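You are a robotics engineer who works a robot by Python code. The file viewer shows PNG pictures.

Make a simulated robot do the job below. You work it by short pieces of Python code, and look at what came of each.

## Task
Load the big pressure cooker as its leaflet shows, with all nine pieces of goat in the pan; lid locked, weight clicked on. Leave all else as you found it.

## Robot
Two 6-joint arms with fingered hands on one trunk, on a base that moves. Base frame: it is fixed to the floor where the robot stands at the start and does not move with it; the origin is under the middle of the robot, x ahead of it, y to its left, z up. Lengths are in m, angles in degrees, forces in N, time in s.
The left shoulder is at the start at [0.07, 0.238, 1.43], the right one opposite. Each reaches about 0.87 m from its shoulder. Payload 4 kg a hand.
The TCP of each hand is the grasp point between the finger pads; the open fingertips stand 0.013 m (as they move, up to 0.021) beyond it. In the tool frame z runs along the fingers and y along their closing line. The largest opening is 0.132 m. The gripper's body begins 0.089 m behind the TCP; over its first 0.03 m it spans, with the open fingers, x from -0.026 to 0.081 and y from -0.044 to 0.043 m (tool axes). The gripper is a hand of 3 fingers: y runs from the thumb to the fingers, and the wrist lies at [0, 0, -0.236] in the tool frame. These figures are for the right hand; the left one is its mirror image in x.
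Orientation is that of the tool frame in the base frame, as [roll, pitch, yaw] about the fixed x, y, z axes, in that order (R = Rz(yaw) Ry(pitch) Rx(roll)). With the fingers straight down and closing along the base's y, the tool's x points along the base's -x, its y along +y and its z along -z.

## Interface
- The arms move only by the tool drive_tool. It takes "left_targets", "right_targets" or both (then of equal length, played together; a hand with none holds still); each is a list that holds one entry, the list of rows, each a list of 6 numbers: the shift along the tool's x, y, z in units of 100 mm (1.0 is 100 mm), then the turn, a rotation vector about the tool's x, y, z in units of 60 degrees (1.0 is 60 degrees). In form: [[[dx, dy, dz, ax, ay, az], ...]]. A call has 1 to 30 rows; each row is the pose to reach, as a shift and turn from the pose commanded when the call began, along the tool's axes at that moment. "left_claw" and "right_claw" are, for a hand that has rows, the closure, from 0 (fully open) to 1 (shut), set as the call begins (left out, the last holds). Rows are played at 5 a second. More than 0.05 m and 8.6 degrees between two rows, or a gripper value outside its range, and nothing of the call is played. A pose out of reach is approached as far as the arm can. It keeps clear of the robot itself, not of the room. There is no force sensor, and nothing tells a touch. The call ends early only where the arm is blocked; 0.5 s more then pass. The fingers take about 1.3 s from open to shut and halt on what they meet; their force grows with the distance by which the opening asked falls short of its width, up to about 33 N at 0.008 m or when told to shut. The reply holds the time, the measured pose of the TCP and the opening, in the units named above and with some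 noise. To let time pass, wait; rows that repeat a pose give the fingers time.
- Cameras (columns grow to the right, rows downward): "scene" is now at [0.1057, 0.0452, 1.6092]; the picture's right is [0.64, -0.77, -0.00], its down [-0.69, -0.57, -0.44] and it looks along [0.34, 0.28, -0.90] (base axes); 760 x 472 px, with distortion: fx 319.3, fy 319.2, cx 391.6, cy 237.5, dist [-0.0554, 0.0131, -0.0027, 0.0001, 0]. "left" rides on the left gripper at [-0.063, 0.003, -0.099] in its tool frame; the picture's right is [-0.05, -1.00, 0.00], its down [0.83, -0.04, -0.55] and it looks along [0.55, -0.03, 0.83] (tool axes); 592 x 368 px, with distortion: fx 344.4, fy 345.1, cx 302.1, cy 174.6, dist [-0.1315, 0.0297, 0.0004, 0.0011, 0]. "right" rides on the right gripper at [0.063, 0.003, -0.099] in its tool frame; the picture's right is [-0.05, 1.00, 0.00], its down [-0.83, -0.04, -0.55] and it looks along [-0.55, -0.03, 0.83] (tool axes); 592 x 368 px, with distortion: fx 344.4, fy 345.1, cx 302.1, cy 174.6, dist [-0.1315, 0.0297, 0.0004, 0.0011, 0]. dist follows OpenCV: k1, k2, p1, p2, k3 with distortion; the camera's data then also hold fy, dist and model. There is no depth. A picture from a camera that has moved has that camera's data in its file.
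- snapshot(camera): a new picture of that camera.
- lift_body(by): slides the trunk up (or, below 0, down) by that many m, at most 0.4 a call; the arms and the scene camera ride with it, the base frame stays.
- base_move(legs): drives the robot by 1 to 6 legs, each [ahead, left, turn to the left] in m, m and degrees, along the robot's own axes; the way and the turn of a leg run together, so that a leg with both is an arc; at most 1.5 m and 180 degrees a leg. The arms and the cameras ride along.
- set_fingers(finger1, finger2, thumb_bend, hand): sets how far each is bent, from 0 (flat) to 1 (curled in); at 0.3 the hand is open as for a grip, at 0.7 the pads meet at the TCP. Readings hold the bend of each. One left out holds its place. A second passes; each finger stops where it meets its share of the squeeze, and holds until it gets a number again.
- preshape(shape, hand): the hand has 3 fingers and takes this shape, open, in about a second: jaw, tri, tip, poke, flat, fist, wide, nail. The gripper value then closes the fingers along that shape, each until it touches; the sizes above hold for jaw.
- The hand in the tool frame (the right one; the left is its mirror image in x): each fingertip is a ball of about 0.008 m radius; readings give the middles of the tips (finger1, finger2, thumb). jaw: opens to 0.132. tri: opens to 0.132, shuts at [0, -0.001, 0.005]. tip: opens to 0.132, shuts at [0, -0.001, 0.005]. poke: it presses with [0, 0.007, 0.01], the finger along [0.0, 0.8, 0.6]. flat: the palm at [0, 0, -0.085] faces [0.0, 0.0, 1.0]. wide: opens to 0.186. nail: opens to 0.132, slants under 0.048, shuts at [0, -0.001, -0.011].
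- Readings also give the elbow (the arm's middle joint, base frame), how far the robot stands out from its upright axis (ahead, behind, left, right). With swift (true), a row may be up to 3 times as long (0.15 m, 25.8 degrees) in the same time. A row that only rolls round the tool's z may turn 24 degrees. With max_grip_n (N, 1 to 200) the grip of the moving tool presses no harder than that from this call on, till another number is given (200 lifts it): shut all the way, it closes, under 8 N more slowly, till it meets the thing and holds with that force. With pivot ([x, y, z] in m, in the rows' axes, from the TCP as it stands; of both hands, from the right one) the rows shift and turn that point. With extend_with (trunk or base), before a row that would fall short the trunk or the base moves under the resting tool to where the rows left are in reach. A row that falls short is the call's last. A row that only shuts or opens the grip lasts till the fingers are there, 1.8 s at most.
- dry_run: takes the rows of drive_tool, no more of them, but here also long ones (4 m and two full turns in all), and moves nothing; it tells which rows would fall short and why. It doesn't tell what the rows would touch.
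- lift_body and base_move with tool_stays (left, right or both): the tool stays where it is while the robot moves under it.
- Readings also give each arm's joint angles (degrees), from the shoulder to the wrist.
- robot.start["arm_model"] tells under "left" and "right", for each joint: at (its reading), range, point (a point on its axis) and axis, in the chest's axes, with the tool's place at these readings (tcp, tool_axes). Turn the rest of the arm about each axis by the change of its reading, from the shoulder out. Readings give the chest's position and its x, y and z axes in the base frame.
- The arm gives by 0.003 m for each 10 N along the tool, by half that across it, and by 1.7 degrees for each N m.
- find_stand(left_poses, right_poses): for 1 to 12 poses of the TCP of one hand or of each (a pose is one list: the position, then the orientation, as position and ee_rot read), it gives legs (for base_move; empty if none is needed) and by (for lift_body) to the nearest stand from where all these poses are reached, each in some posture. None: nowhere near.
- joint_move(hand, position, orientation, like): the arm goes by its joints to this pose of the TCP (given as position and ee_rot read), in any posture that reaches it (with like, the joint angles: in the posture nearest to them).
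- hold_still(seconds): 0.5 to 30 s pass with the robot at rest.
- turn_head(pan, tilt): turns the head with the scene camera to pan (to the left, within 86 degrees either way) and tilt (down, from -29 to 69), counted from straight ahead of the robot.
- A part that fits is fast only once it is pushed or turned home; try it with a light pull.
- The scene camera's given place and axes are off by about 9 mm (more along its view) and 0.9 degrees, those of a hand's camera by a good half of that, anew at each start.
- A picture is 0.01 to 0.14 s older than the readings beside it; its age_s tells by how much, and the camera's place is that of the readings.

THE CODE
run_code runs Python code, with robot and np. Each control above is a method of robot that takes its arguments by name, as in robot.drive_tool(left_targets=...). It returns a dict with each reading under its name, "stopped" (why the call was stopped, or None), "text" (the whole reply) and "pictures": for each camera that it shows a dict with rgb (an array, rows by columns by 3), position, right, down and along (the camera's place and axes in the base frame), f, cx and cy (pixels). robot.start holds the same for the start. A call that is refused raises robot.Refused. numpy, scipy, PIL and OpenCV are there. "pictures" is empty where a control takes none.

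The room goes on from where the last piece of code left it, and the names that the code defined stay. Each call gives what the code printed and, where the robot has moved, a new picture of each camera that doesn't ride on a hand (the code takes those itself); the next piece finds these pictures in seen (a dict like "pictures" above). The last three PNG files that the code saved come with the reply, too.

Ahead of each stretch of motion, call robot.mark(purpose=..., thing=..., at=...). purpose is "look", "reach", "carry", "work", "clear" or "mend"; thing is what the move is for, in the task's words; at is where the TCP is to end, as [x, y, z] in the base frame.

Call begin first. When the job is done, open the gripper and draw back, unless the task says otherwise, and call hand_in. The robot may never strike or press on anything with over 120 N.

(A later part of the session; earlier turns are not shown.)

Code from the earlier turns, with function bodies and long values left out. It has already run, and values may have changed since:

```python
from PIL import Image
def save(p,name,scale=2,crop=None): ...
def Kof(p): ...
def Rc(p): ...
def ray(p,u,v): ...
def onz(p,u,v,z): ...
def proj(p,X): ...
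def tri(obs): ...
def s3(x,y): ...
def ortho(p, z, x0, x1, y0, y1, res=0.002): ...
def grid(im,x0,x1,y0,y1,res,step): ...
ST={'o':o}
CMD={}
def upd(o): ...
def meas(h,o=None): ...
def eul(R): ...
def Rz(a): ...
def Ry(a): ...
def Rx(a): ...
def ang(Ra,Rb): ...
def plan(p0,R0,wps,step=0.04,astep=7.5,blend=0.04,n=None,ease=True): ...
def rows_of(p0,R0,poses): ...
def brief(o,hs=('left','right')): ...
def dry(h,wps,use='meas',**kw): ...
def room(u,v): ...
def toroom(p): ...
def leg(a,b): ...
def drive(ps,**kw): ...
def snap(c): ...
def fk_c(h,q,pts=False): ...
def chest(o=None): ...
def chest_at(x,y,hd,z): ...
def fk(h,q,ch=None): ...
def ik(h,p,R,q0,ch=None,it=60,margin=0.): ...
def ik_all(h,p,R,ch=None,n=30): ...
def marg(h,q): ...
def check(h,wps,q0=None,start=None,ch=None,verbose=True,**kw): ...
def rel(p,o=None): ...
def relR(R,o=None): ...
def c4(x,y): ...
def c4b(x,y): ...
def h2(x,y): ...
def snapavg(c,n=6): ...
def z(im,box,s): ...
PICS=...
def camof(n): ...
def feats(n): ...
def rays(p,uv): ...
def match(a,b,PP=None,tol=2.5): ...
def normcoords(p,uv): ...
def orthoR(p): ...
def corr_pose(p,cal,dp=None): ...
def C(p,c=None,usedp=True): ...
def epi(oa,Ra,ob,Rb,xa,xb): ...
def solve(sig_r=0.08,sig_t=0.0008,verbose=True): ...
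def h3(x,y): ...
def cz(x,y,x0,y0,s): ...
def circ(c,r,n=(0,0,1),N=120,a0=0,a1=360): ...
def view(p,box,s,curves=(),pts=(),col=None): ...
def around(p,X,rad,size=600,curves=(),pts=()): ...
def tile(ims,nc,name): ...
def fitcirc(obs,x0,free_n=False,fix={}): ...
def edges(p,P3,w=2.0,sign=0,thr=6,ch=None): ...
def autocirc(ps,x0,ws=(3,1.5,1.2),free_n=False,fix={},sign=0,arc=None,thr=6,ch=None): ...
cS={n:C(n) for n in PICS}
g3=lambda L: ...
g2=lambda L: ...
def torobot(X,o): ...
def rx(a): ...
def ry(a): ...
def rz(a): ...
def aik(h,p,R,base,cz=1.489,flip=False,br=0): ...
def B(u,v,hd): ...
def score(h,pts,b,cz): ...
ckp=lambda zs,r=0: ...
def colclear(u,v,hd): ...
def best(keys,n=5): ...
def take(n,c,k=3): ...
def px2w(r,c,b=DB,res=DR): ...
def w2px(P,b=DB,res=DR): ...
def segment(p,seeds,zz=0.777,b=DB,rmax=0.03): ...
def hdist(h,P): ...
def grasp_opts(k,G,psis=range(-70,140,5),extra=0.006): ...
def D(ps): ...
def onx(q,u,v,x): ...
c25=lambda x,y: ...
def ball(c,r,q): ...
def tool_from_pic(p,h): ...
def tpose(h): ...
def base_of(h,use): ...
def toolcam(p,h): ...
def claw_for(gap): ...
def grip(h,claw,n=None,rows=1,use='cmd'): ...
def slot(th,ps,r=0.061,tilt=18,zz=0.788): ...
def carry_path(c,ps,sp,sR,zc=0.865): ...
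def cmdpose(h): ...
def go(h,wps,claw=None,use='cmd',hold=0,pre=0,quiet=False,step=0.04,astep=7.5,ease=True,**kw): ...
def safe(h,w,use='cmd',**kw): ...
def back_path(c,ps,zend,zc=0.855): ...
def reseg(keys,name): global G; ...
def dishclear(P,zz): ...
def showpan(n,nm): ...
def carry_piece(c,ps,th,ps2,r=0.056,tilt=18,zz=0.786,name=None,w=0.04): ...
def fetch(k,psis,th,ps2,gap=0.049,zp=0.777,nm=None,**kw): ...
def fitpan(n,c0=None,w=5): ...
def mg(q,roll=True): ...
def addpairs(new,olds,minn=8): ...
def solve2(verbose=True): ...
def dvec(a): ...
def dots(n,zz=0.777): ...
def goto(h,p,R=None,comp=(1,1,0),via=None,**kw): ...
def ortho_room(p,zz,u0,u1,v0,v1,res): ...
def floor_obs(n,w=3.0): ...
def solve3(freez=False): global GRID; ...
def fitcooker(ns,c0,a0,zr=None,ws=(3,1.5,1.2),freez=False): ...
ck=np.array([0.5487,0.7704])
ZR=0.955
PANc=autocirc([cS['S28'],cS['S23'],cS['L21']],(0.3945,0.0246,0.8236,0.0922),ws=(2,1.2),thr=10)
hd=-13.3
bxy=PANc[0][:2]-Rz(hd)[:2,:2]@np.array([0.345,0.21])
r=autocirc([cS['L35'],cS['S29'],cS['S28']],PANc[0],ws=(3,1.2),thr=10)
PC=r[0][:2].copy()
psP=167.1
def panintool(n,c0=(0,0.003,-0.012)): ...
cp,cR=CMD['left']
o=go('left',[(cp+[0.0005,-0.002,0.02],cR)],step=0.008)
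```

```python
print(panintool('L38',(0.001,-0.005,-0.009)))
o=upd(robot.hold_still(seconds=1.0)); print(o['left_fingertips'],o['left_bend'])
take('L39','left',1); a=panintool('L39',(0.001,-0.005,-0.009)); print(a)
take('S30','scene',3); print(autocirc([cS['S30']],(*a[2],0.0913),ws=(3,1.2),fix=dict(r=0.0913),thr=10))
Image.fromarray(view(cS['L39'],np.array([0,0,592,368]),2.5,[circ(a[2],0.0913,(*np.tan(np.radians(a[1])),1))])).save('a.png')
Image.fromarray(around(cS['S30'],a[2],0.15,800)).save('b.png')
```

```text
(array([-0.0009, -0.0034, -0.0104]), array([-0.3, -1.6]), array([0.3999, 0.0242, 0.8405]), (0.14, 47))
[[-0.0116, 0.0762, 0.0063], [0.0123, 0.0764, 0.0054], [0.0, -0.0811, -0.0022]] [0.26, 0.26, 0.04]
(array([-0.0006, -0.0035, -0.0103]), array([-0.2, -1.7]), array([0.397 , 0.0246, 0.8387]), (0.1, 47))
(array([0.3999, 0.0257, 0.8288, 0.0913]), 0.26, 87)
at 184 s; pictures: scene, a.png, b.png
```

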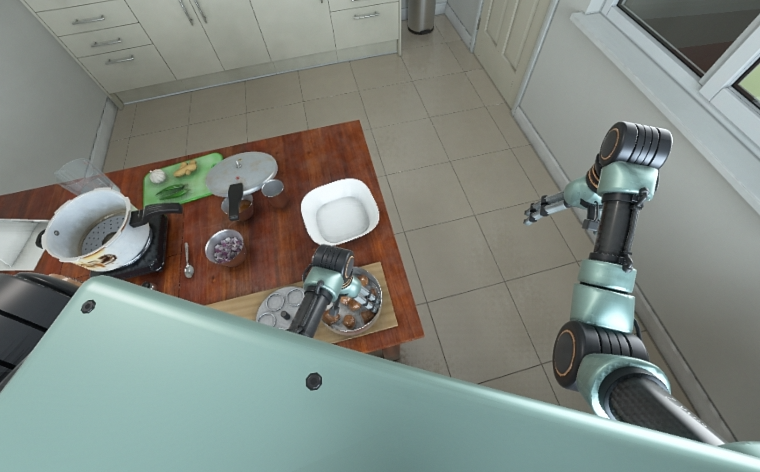

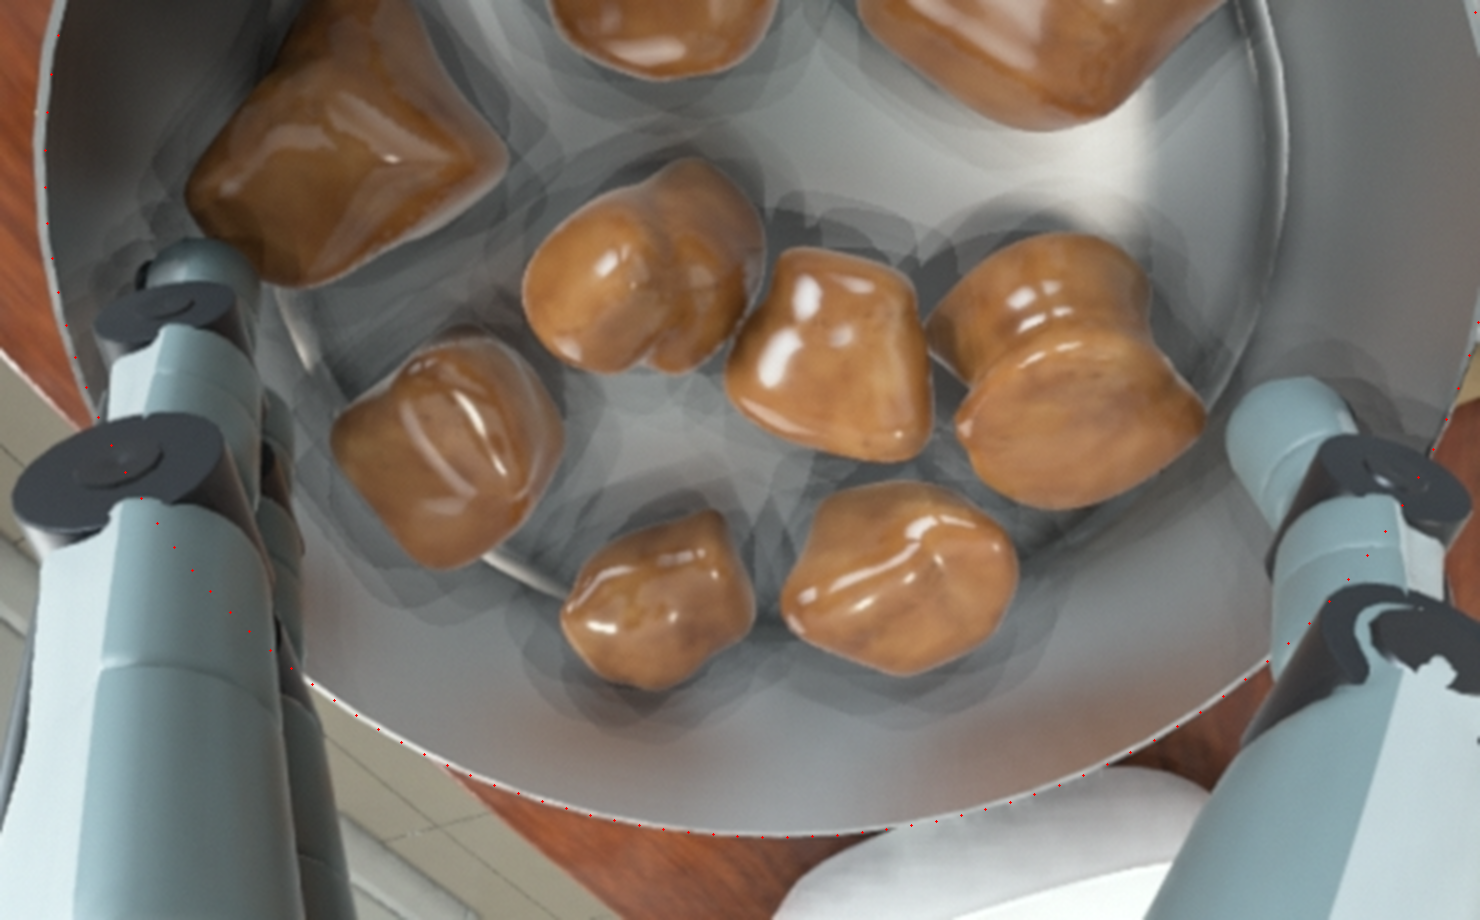

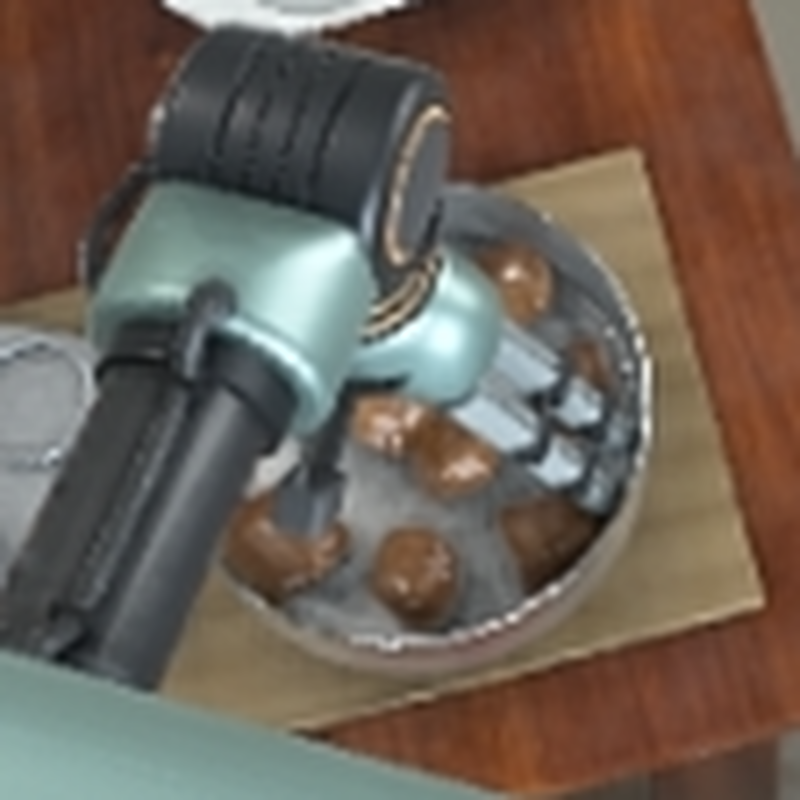

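```python
o=grip('left',0.04); print(o['left_bend'])
take('L40','left',1); a=panintool('L40',(0.0,-0.004,-0.01)); print(a)
Image.fromarray(view(cS['L40'],np.array([0,0,592,368]),2,[circ(a[2],0.0913,(*np.tan(np.radians(a[1])),1))])).save('a.png')
```

```text
grip: t 191.1 gap 0.1518 tips [[-0.0115, 0.0746, 0.0074], [0.011, 0.075, 0.0067], [0.0, -0.0831, -0.0032]] 
[0.28, 0.28, 0.02]
(array([-0.0022, -0.0041, -0.01  ]), array([-1. , -2.3]), array([0.3957, 0.0256, 0.8384]), (0.19, 50))
at 191 s; pictures: scene, a.png
```

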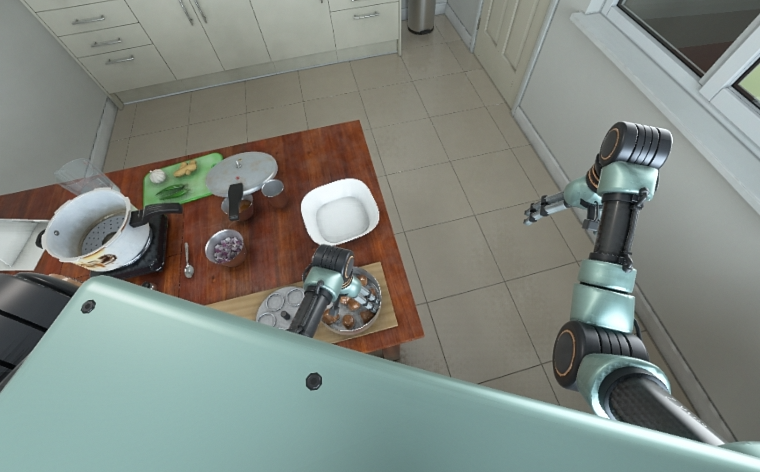

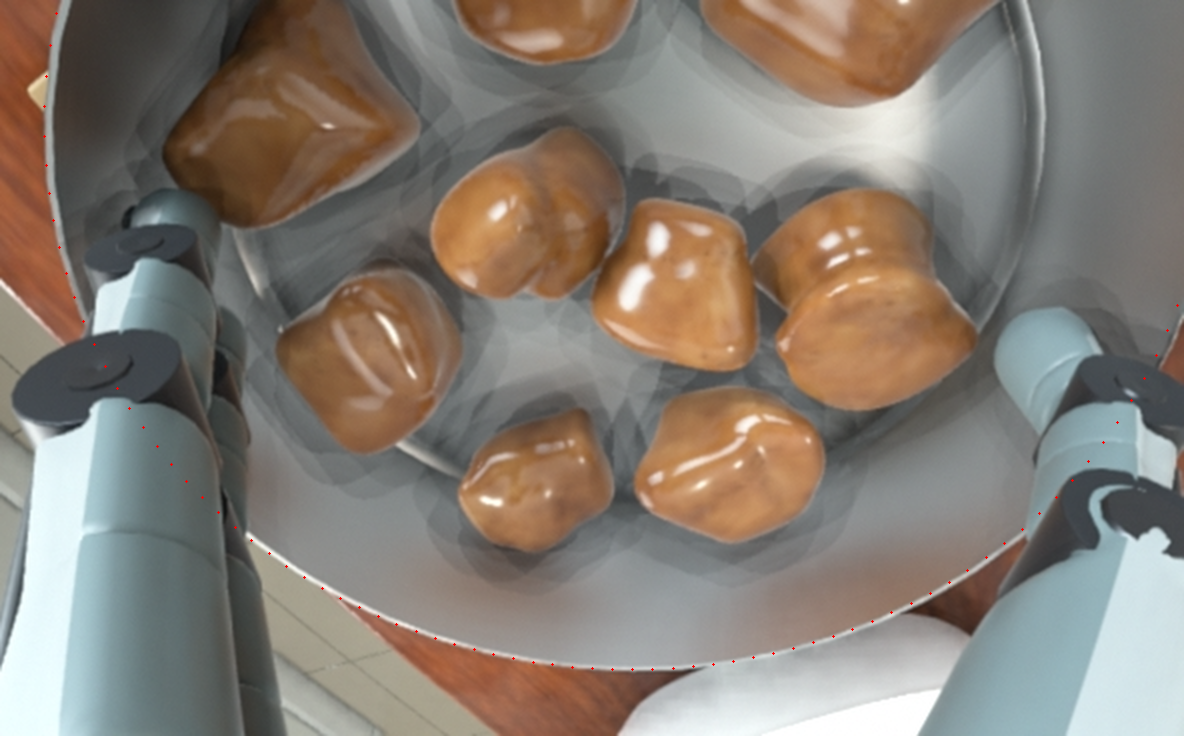

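```python
cp,cR=CMD['left']
o=go('left',[((cp[0],cp[1],0.915),cR)],step=0.022); print(o['left_fingertips'])
take('L41','left',1); a=panintool('L41',(-0.002,-0.004,-0.01)); print(a)
if a[0][2]<-0.007:
    drive([B(0.145,0.225,-22)]); print(ST['o']['left_fingertips'])
    take('L42','left',1); a=panintool('L42',(-0.002,-0.004,-0.01)); print(a)
    Image.fromarray(view(cS['L42'],np.array([0,0,592,368]),2,[circ(a[2],0.0913,(*np.tan(np.radians(a[1])),1))])).save('a.png')
```

```text
left t 194.8 at [0.3986 0.0208 0.9114] err mm [ 1.7 -0.3 -3.6] rot err [ 0.05  0.3  -0.11] gap 0.1518 q [-13.1, -5.6, 0.0, 107.1, -5.4, -94.0, -91.5] chest 1.4751
[[-0.0115, 0.0746, 0.0074], [0.011, 0.075, 0.0067], [0.0, -0.0831, -0.0032]]
(array([ 0.0049, -0.0014, -0.0086]), array([ 0.8, -4.7]), array([0.4038, 0.0211, 0.9199]), (0.18, 43))
legs [[0.005, 0.367, 7.6]]
t 198.2 stopped None base [0.0773, 0.2573, -5.8] chestz 1.4758
  left [0.4388, 0.4363, 0.9119] [179.9, 0.3, -5.3] gap 0.1518 q [-13.1, -5.6, 0.0, 107.1, -5.5, -94.0, -91.5]
  right [0.6022, -0.033, 1.0865] [179.9, 2.9, 174.7] gap 0.1322 q [27.0, 0.8, 0.0, 90.7, 1.1, -114.7, -89.8]
[[-0.0115, 0.0746, 0.0074], [0.011, 0.075, 0.0067], [0.0, -0.0831, -0.0032]]
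(array([ 0.0097,  0.0029, -0.0092]), array([ 3.1, -5.8]), array([0.4508, 0.4314, 0.9215]), (0.21, 43))
at 198 s; pictures: scene, a.png
```

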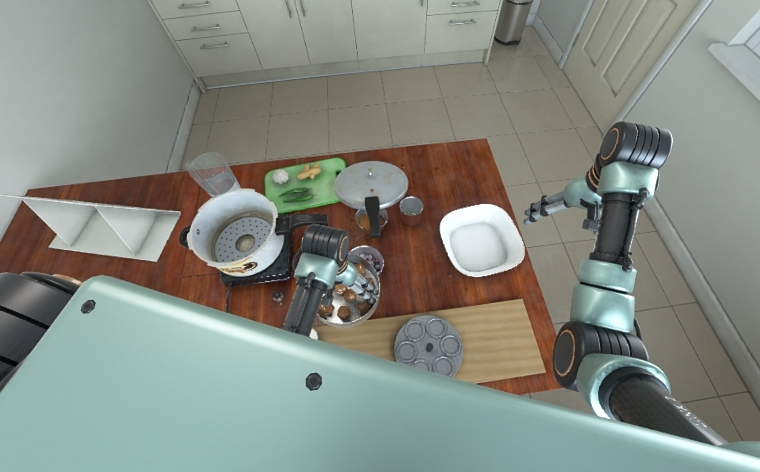

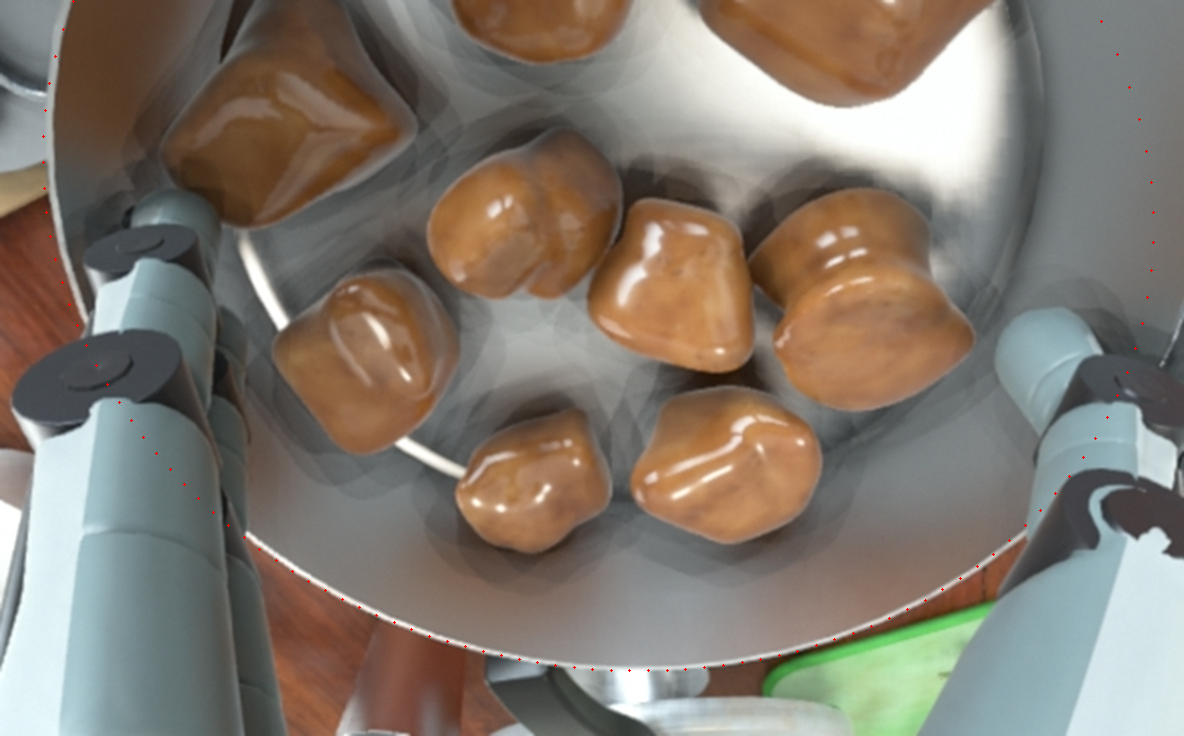

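```python
def qpath(h,w,**kw):
    if h not in CMD: CMD[h]=cmdpose(h)
    b=ST['o']['robot x, y, heading']; cz_=ST['o']['chest position'][2]
    Q=[aik(h,p,R,b,cz_) for p,R in plan(*CMD[h],w,**kw)]
    if any(q is None for q in Q): print('NONE at',[i for i,q in enumerate(Q) if q is None]); return None
    Q=np.array(Q); print('n',len(Q),'qmin',Q.min(0).round(0),'qmax',Q.max(0).round(0),'jump',abs(np.diff(Q,axis=0)).max().round(1) if len(Q)>1 else 0); return Q
psP=174.7; tcp=ck+np.array([0.0006,-0.0041])
wp=[((0.46,0.48,1.025),D(psP)),((0.50,0.60,1.04),D(psP)),((*tcp,1.038),D(psP)),((*tcp,1.025),D(psP))]
qpath('left',wp+[((*tcp,0.902),D(psP))],step=0.028)
if safe('left',wp+[((*tcp,0.902),D(psP))],step=0.028):
    o=go('left',wp,step=0.028); print(o['left_fingertips'])
    take('L43','left',1); take('S31','scene',3)
    tp,tR=tpose('left'); c=tp+tR@[-0.001,-0.004,-0.010]; print(c)
    r=autocirc([cS['S31']],(*c,0.0913),ws=(2,1.2),fix=dict(r=0.0913,z=c[2]),thr=10); print(r)
    cv=[circ([*ck,ZR],0.110),circ(c,0.0913),circ([*ck,ZR],0.1225)]
    Image.fromarray(view(cS['L43'],np.array([0,0,592,368]),2,cv)).save('a.png')
    Image.fromarray(around(cS['S31'],[*ck,0.99],0.19,800,cv)).save('b.png')
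```

```text
n 22 qmin [ -13.   -5.    0.   61.   -5. -114. -108.] qmax [  9.  55.   0. 121.  55. -76. -75.] jump 8.2
rows 22 worst 0.0000 margin 1.1 maxjump 8.1 q_end [  10.   38.    0.   60.   39.  -76. -109.]
left t 204.5 at [0.5513 0.7678 1.0227] err mm [ 2.   1.5 -2.3] rot err [-0.11  0.38 -0.02] gap 0.1518 q [2.8, 53.7, 0.0, 82.7, 53.7, -88.6, -95.8] chest 1.4758
[[-0.0115, 0.0746, 0.0074], [0.011, 0.075, 0.0067], [0.0, -0.0831, -0.0032]]
[0.5488 0.772  1.0317]
(array([0.5483, 0.7705, 1.0317, 0.0913]), 0.31, 90)
at 205 s; pictures: scene, a.png, b.png
```

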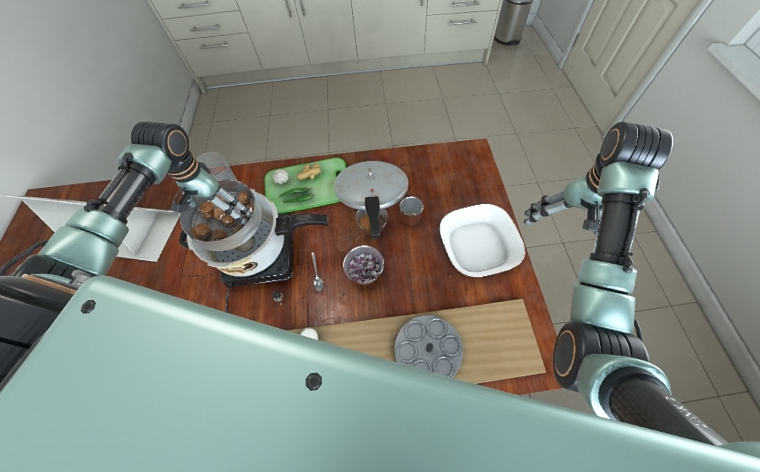

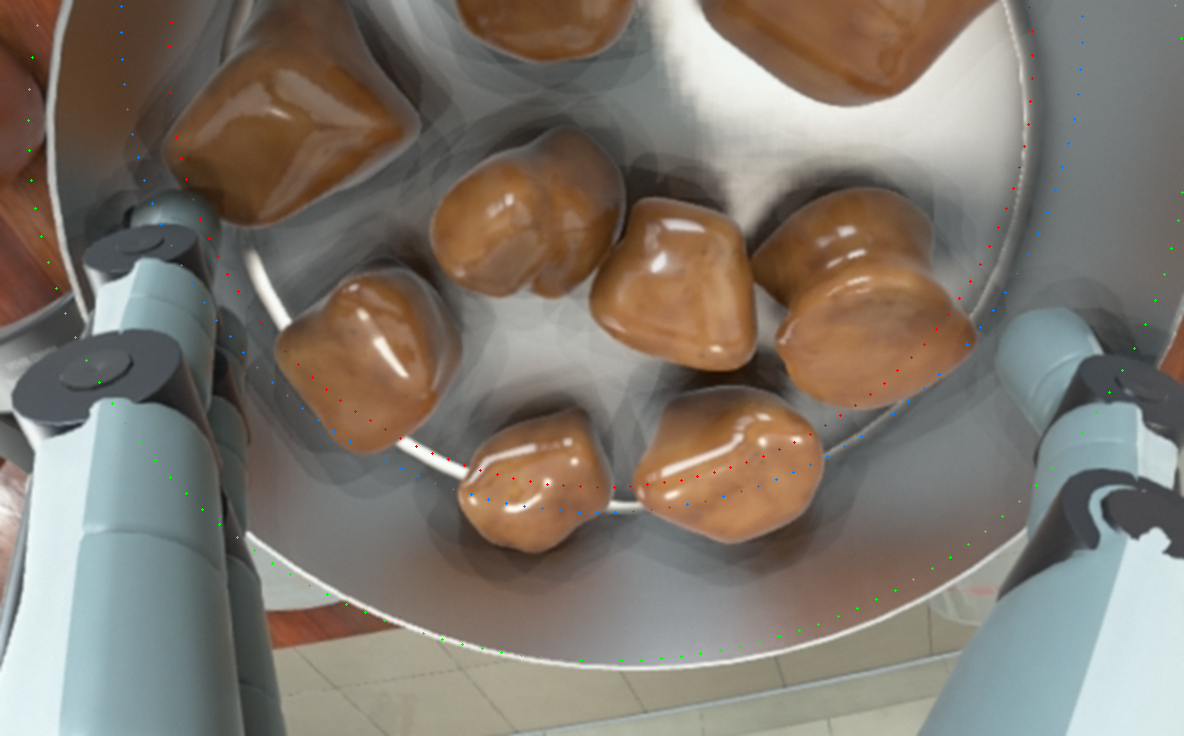

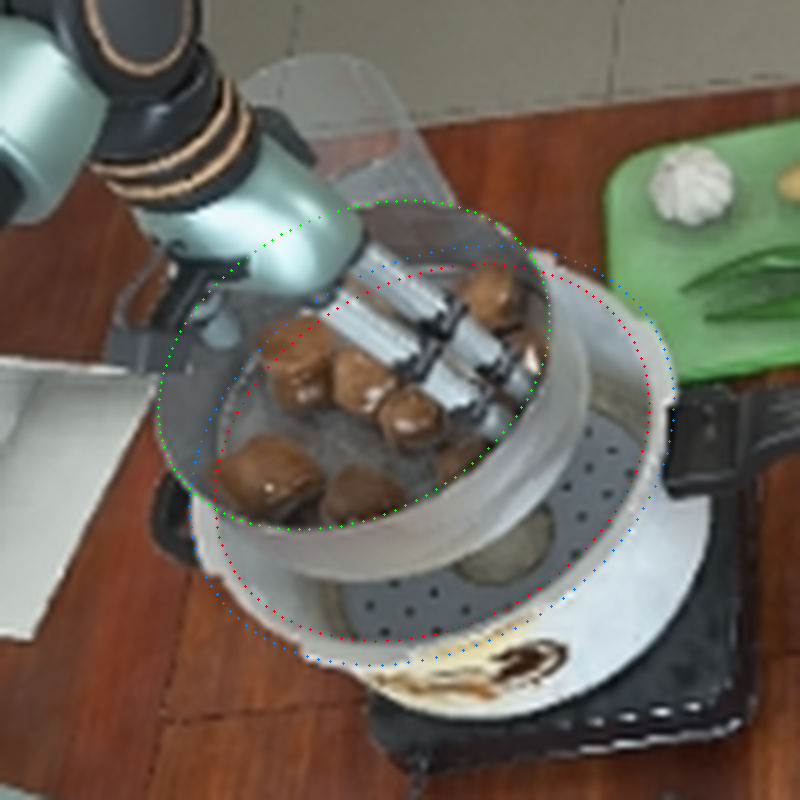

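```python
o=go('left',[((*tcp,0.925),D(psP),0.028),((*tcp,0.904),D(psP),0.01)]); print(o['left_fingertips'],o['left_position'])
take('L44','left',1); take('S32','scene',3)
tp,tR=tpose('left'); c=tp+tR@[-0.001,-0.004,-0.010]; print(c)
cv=[circ([*ck,ZR],0.110),circ(c,0.0913)]
Image.fromarray(view(cS['L44'],np.array([0,0,592,368]),2,cv)).save('a.png')
Image.fromarray(around(cS['S32'],[*ck,0.95],0.17,800,cv)).save('b.png')
```

```text
left t 209.6 at [0.5498 0.7665 0.903 ] err mm [ 0.5  0.2 -1. ] rot err [-0.91  0.22  0.19] gap 0.1518 q [9.0, 39.5, 0.0, 61.3, 41.1, -77.0, -108.2] chest 1.4737
[[-0.0115, 0.0746, 0.0074], [0.011, 0.075, 0.0067], [0.0, -0.0831, -0.0032]] [0.5486, 0.7674, 0.9032]
[0.5492 0.7706 0.9129]
at 210 s; pictures: scene, a.png, b.png
```

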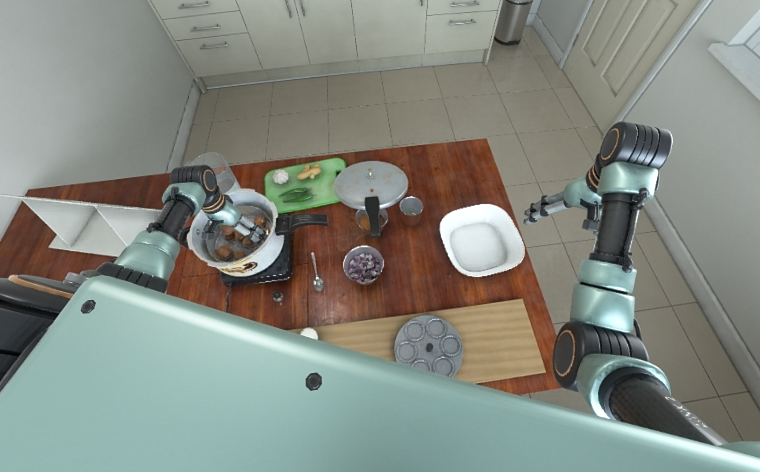

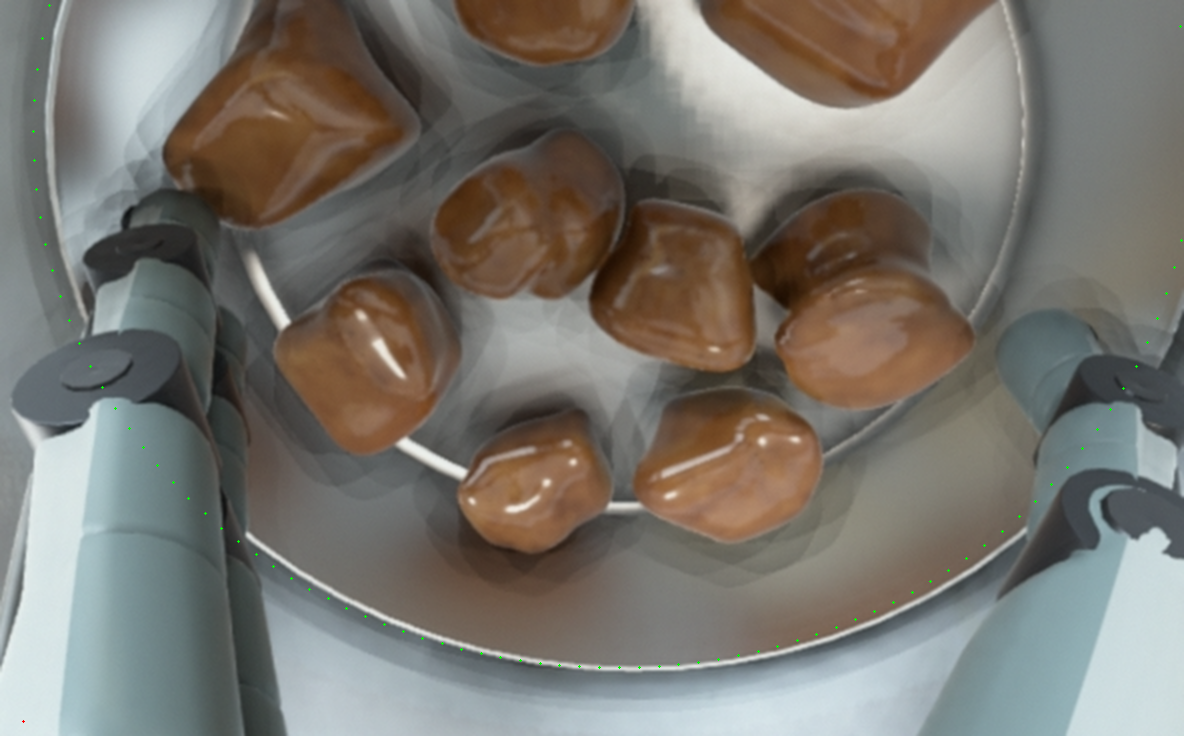

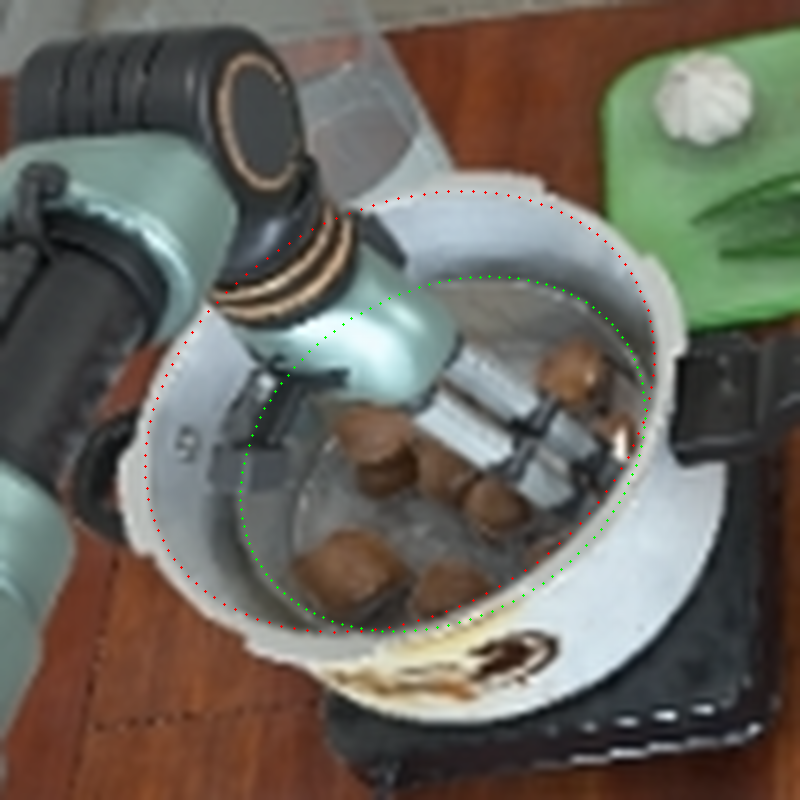

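```python
robot.mark(purpose='clear',thing='pan',at=[*map(float,tcp),0.99])
o=go('left',[((*tcp,0.9025),D(psP))],claw=0.33,hold=2); print(o['left_fingertips'])
wp=[((*tcp,0.985),D(psP)),((0.50,0.70,1.01),D(psP+25))]
qpath('left',wp)
go('left',wp)
take('L45','left',2); take('S33','scene',3)
r=autocirc([cS['L45'],cS['S33']],(*ck,0.9135,0.0913),ws=(3,1.5,1.2),thr=10); print(r)
print(fitcooker(['L45','S33'],ck,4.7))
cv=[circ([*ck,ZR],0.110),circ(r[0][:3],r[0][3])]
Image.fromarray(view(cS['L45'],np.array([0,0,592,368]),2.5,cv)).save('a.png')
Image.fromarray(around(cS['S33'],[*ck,0.95],0.17,800,cv)).save('b.png')
```

```text
left t 211.0 at [0.5487 0.7662 0.9005] err mm [-0.6 -0.1 -2. ] rot err [-0.04  0.31  0.  ] gap 0.126 q [9.1, 39.1, 0.0, 61.4, 39.8, -76.9, -107.9] chest 1.4737
[[-0.0121, 0.0685, 0.0064], [0.012, 0.0679, 0.0054], [0.0004, -0.0725, 0.0046]]
n 7 qmin [ -12.   41.    0.   65.   41.  -86. -106.] qmax [  8.  57.   0. 100.  55. -78. -56.] jump 12.8
left t 212.9 at [0.4998 0.6983 1.0083] err mm [-0.2 -1.7 -1.7] rot err [0.14 0.13 0.06] gap 0.1246 q [-11.3, 55.7, 0.0, 100.7, 54.4, -84.8, -56.1] chest 1.476
(array([0.5484, 0.7742, 0.9106, 0.0915]), 0.24, 164)
(array([0.548 , 0.7697, 0.955 , 0.122 , 0.1161]), 0.15, 204)
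at 213 s; pictures: scene, a.png, b.png
```

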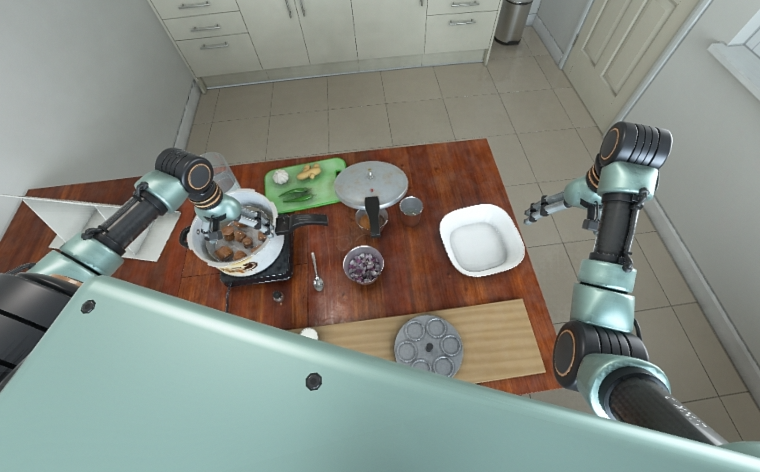

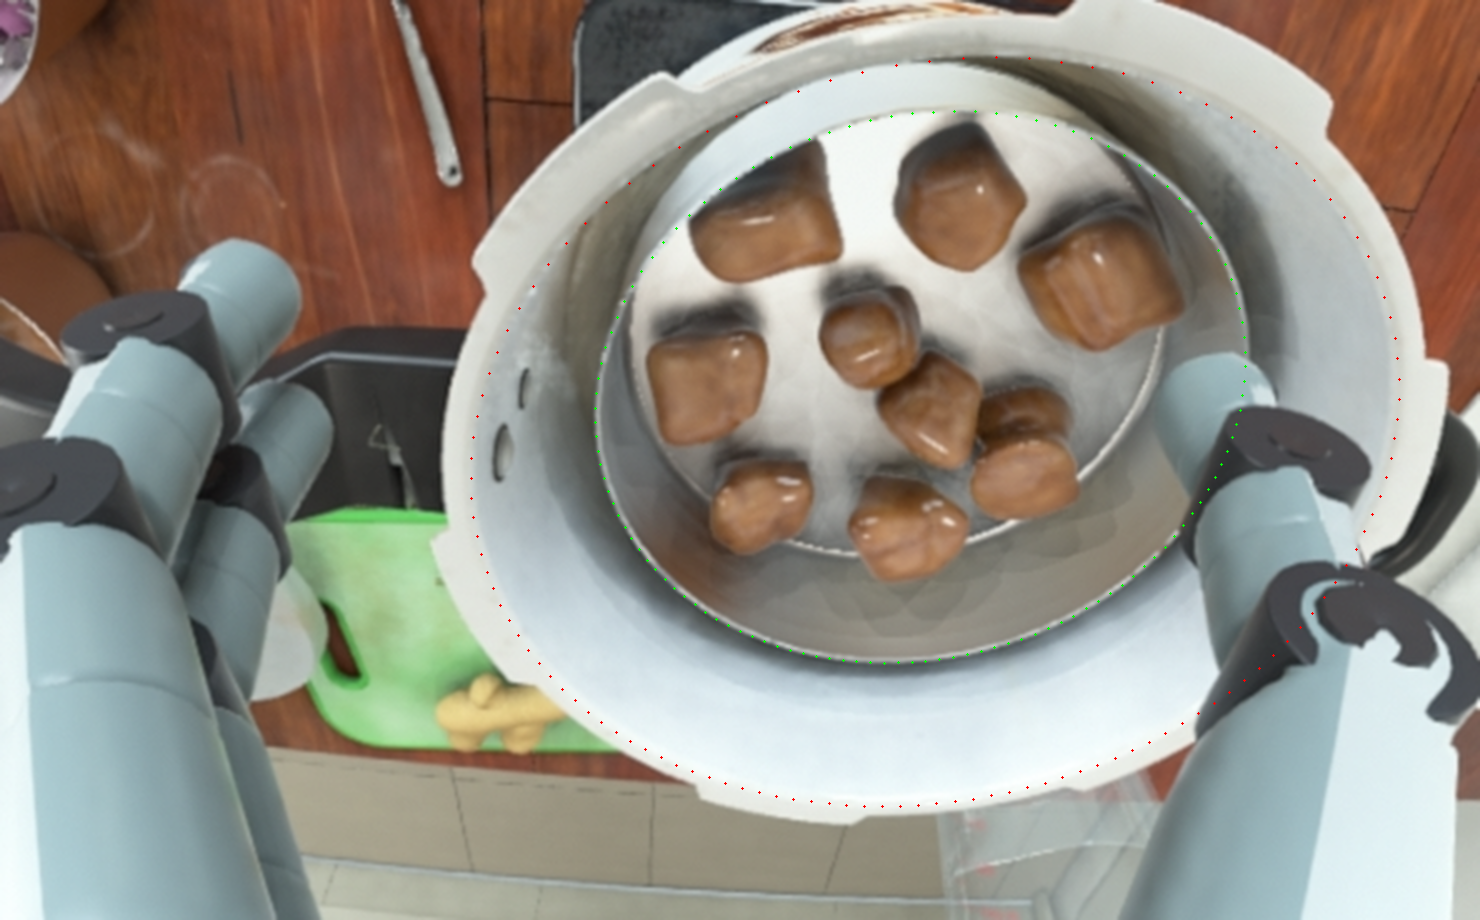

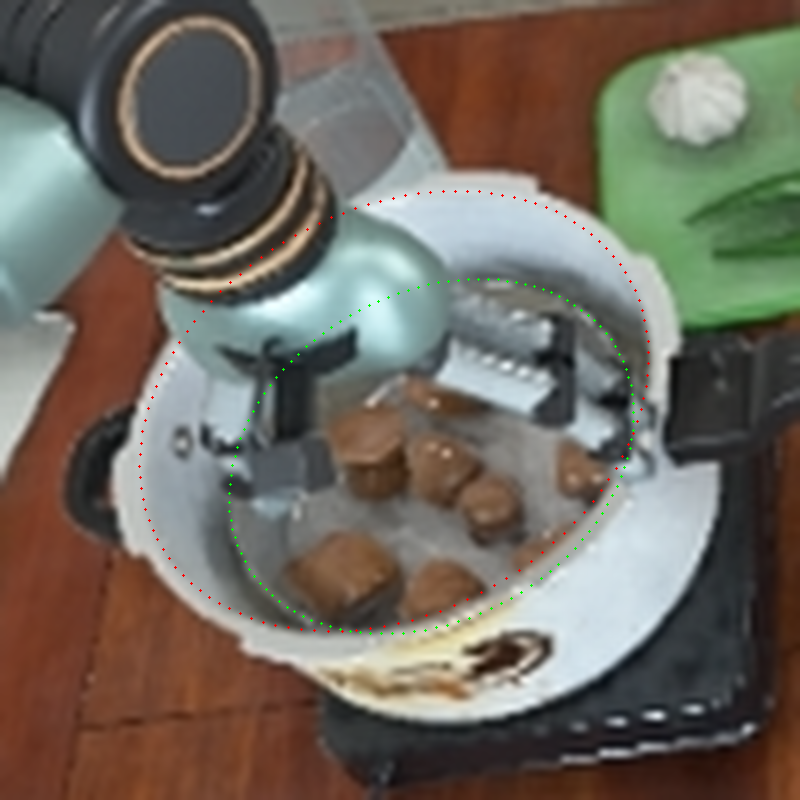

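```python
import inspect
print(ST['o']['text'])
take('S34','scene',4)
from PIL import Image
Image.fromarray(PICS['S34']['rgb'].astype(np.uint8)).resize((1520,944),Image.LANCZOS).save('s34.png')
```

```text
time_s: 212.9
left_position: [0.4991, 0.699, 1.0092]
left_ee_rot: [-179.9, 0.0, 19.7]
left_finger_gap: 0.1246
left_shape: wide
left_bend: [0.32, 0.32, 0.32]
left_fingertips: [[-0.012, 0.0703, 0.0043], [0.0115, 0.0702, 0.0055], [-0.0002, -0.0706, 0.0042]]
left_joint angles: [-11.3, 55.7, 0.0, 100.7, 54.4, -84.8, -56.1]
left_elbow: [0.1899, 0.751, 1.2922]
right_position: [0.6019, -0.0346, 1.0861]
right_ee_rot: [179.7, 2.9, 174.5]
right_finger_gap: 0.1322
right_shape: jaw
right_bend: [0.3, 0.3, 0.3]
right_fingertips: [[0.0114, 0.074, 0.0045], [-0.0114, 0.0733, 0.0048], [-0.001, -0.0748, 0.0041]]
right_joint angles: [27.0, 0.8, 0.0, 90.6, 1.1, -114.7, -89.8]
right_elbow: [0.2936, -0.0067, 1.203]
left joints allow a turn about the tool's z of: [110.0, -220.0]
trunk travel left (down, up): [-0.921, 0.019]
robot x, y, heading: [0.0773, 0.2573, -5.8]
stands out: [0.579, 0.252, 0.575, 0.326]
chest position: [0.0796, 0.2576, 1.476]
chest axes: [[0.9956, -0.0936, -0.0021], [0.0936, 0.9956, -0.001], [0.0022, 0.0008, 1.0]]
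head pan, tilt: [15.0, 62.0]
at 213 s; pictures: s34.png
```

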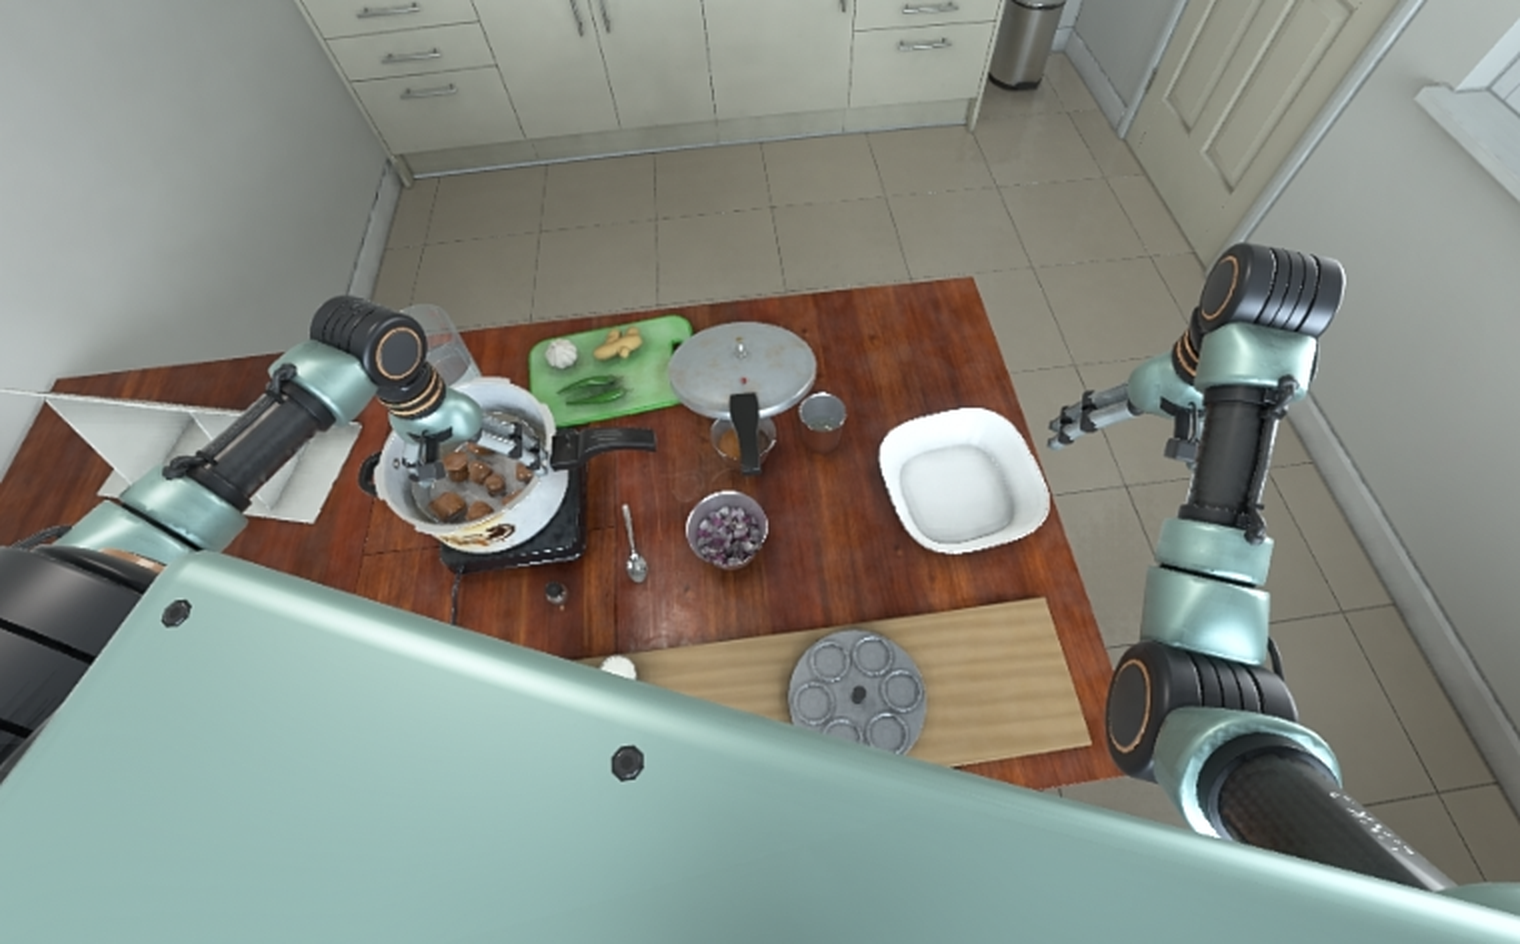

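```python
st=np.array([0.352,0.202,0.776])
def standcurves(st,a0=47,rr=0.06,r=0.093):
    cs=[circ(st,r)]
    cs.append(np.vstack([circ(st+rr*dvec(a0+60*k)+[0,0,0.004],0.0255,N=30) for k in range(6)]))
    cs.append(circ(st+[0,0,0.0357],0.008,N=16))
    return cs
print(dvec(30))
def vis(n,X):
    p=cS[n] if n in cS else C(n)
    d=np.dot(X-p['position'],p['along'])
    if d<0.05: return None
    uv=proj(p,X)[0];H,W=p['rgb'].shape[:2]
    r=(X-p['position'])/np.linalg.norm(X-p['position'])
    if r@p['along']<0.6: return None
    return (round(d,2),uv.round()) if 0<uv[0]<W and 0<uv[1]<H else None
for n in PICS:
    try:
        v=vis(n,st)
    except Exception as e: v=None
    if v: print(n,v)
tile([around(cS['S34'],st,0.13,700),around(cS['S34'],st,0.13,700,standcurves(st))],2,'a.png')
```

```text
[0.866 0.5  ]
S0 (np.float64(0.89), array([409., 281.]))
S1 (np.float64(0.78), array([461., 417.]))
S2 (np.float64(0.72), array([265., 455.]))
S4 (np.float64(1.09), array([ 94., 271.]))
S5 (np.float64(1.0), array([ 44., 306.]))
S6 (np.float64(1.29), array([327., 191.]))
S7 (np.float64(1.29), array([450., 188.]))
L0 (np.float64(0.3), array([538.,  35.]))
R6 (np.float64(0.66), array([563., 261.]))
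R7 (np.float64(0.68), array([325., 280.]))
S8 (np.float64(1.03), array([301., 196.]))
S9 (np.float64(1.03), array([301., 196.]))
L15 (np.float64(0.34), array([343., 368.]))
S10 (np.float64(1.03), array([301., 196.]))
L17 (np.float64(0.23), array([178., 264.]))
S11 (np.float64(1.03), array([301., 196.]))
S12 (np.float64(1.03), array([301., 196.]))
S13 (np.float64(1.03), array([301., 196.]))
S14 (np.float64(1.03), array([301., 196.]))
Lp5 (np.float64(0.24), array([ 97., 338.]))
S15 (np.float64(1.0), array([260., 212.]))
S16 (np.float64(1.0), array([260., 212.]))
S17 (np.float64(1.0), array([260., 212.]))
S18 (np.float64(1.0), array([260., 212.]))
S19 (np.float64(1.0), array([260., 212.]))
S20 (np.float64(1.0), array([260., 212.]))
S21 (np.float64(1.0), array([260., 212.]))
L21 (np.float64(0.38), array([195., 267.]))
S22 (np.float64(0.86), array([410., 343.]))
S23 (np.float64(0.86), array([410., 343.]))
S24 (np.float64(0.86), array([411., 343.]))
S25 (np.float64(0.86), array([410., 343.]))
S26 (np.float64(0.86), array([411., 343.]))
S27 (np.float64(0.86), array([411., 343.]))
S28 (np.float64(0.86), array([410., 343.]))
S29 (np.float64(0.91), array([288., 317.]))
S30 (np.float64(0.91), array([288., 317.]))
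S31 (np.float64(0.86), array([429., 348.]))
S32 (np.float64(0.86), array([429., 348.]))
S33 (np.float64(0.86), array([429., 348.]))
S34 (np.float64(0.86), array([429., 348.]))
Traceback (most recent call last):
  File "code78", line 21, in <module>
    tile([around(cS['S34'],st,0.13,700),around(cS['S34'],st,0.13,700,standcurves(st))],2,'a.png')
                                                                     ~~~~~~~~~~~^^^^
  File "code78", line 4, in standcurves
    cs.append(np.vstack([circ(st+rr*dvec(a0+60*k)+[0,0,0.004],0.0255,N=30) for k in range(6)]))
                              ~~^~~~~~~~~~~~~~~~~
ValueError: operands could not be broadcast together with shapes (3,) (2,)
at 213 s; pictures: none, as the robot has not moved
```

```python
def d3(a): return np.array([np.cos(np.radians(a)),np.sin(np.radians(a)),0.])
def standcurves(st,a0=47,rr=0.06,r=0.093):
    cs=[circ(st,r)]
    cs.append(np.vstack([circ(st+rr*d3(a0+60*k)+[0,0,0.004],0.0255,N=30) for k in range(6)]))
    cs.append(circ(st+[0,0,0.0357],0.008,N=16))
    return cs
for n in ['S22','L21','L17']: cS[n]=C(n)
tile([around(cS['S34'],st,0.12,600),around(cS['S34'],st,0.12,600,standcurves(st)),around(cS['S22'],st,0.12,600,standcurves(st)),around(cS['L21'],st,0.12,600),around(cS['L17'],st,0.12,600),around(cS['L17'],st,0.12,600,standcurves(st))],3,'a.png')
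```

```text
at 213 s; pictures: a.png
```

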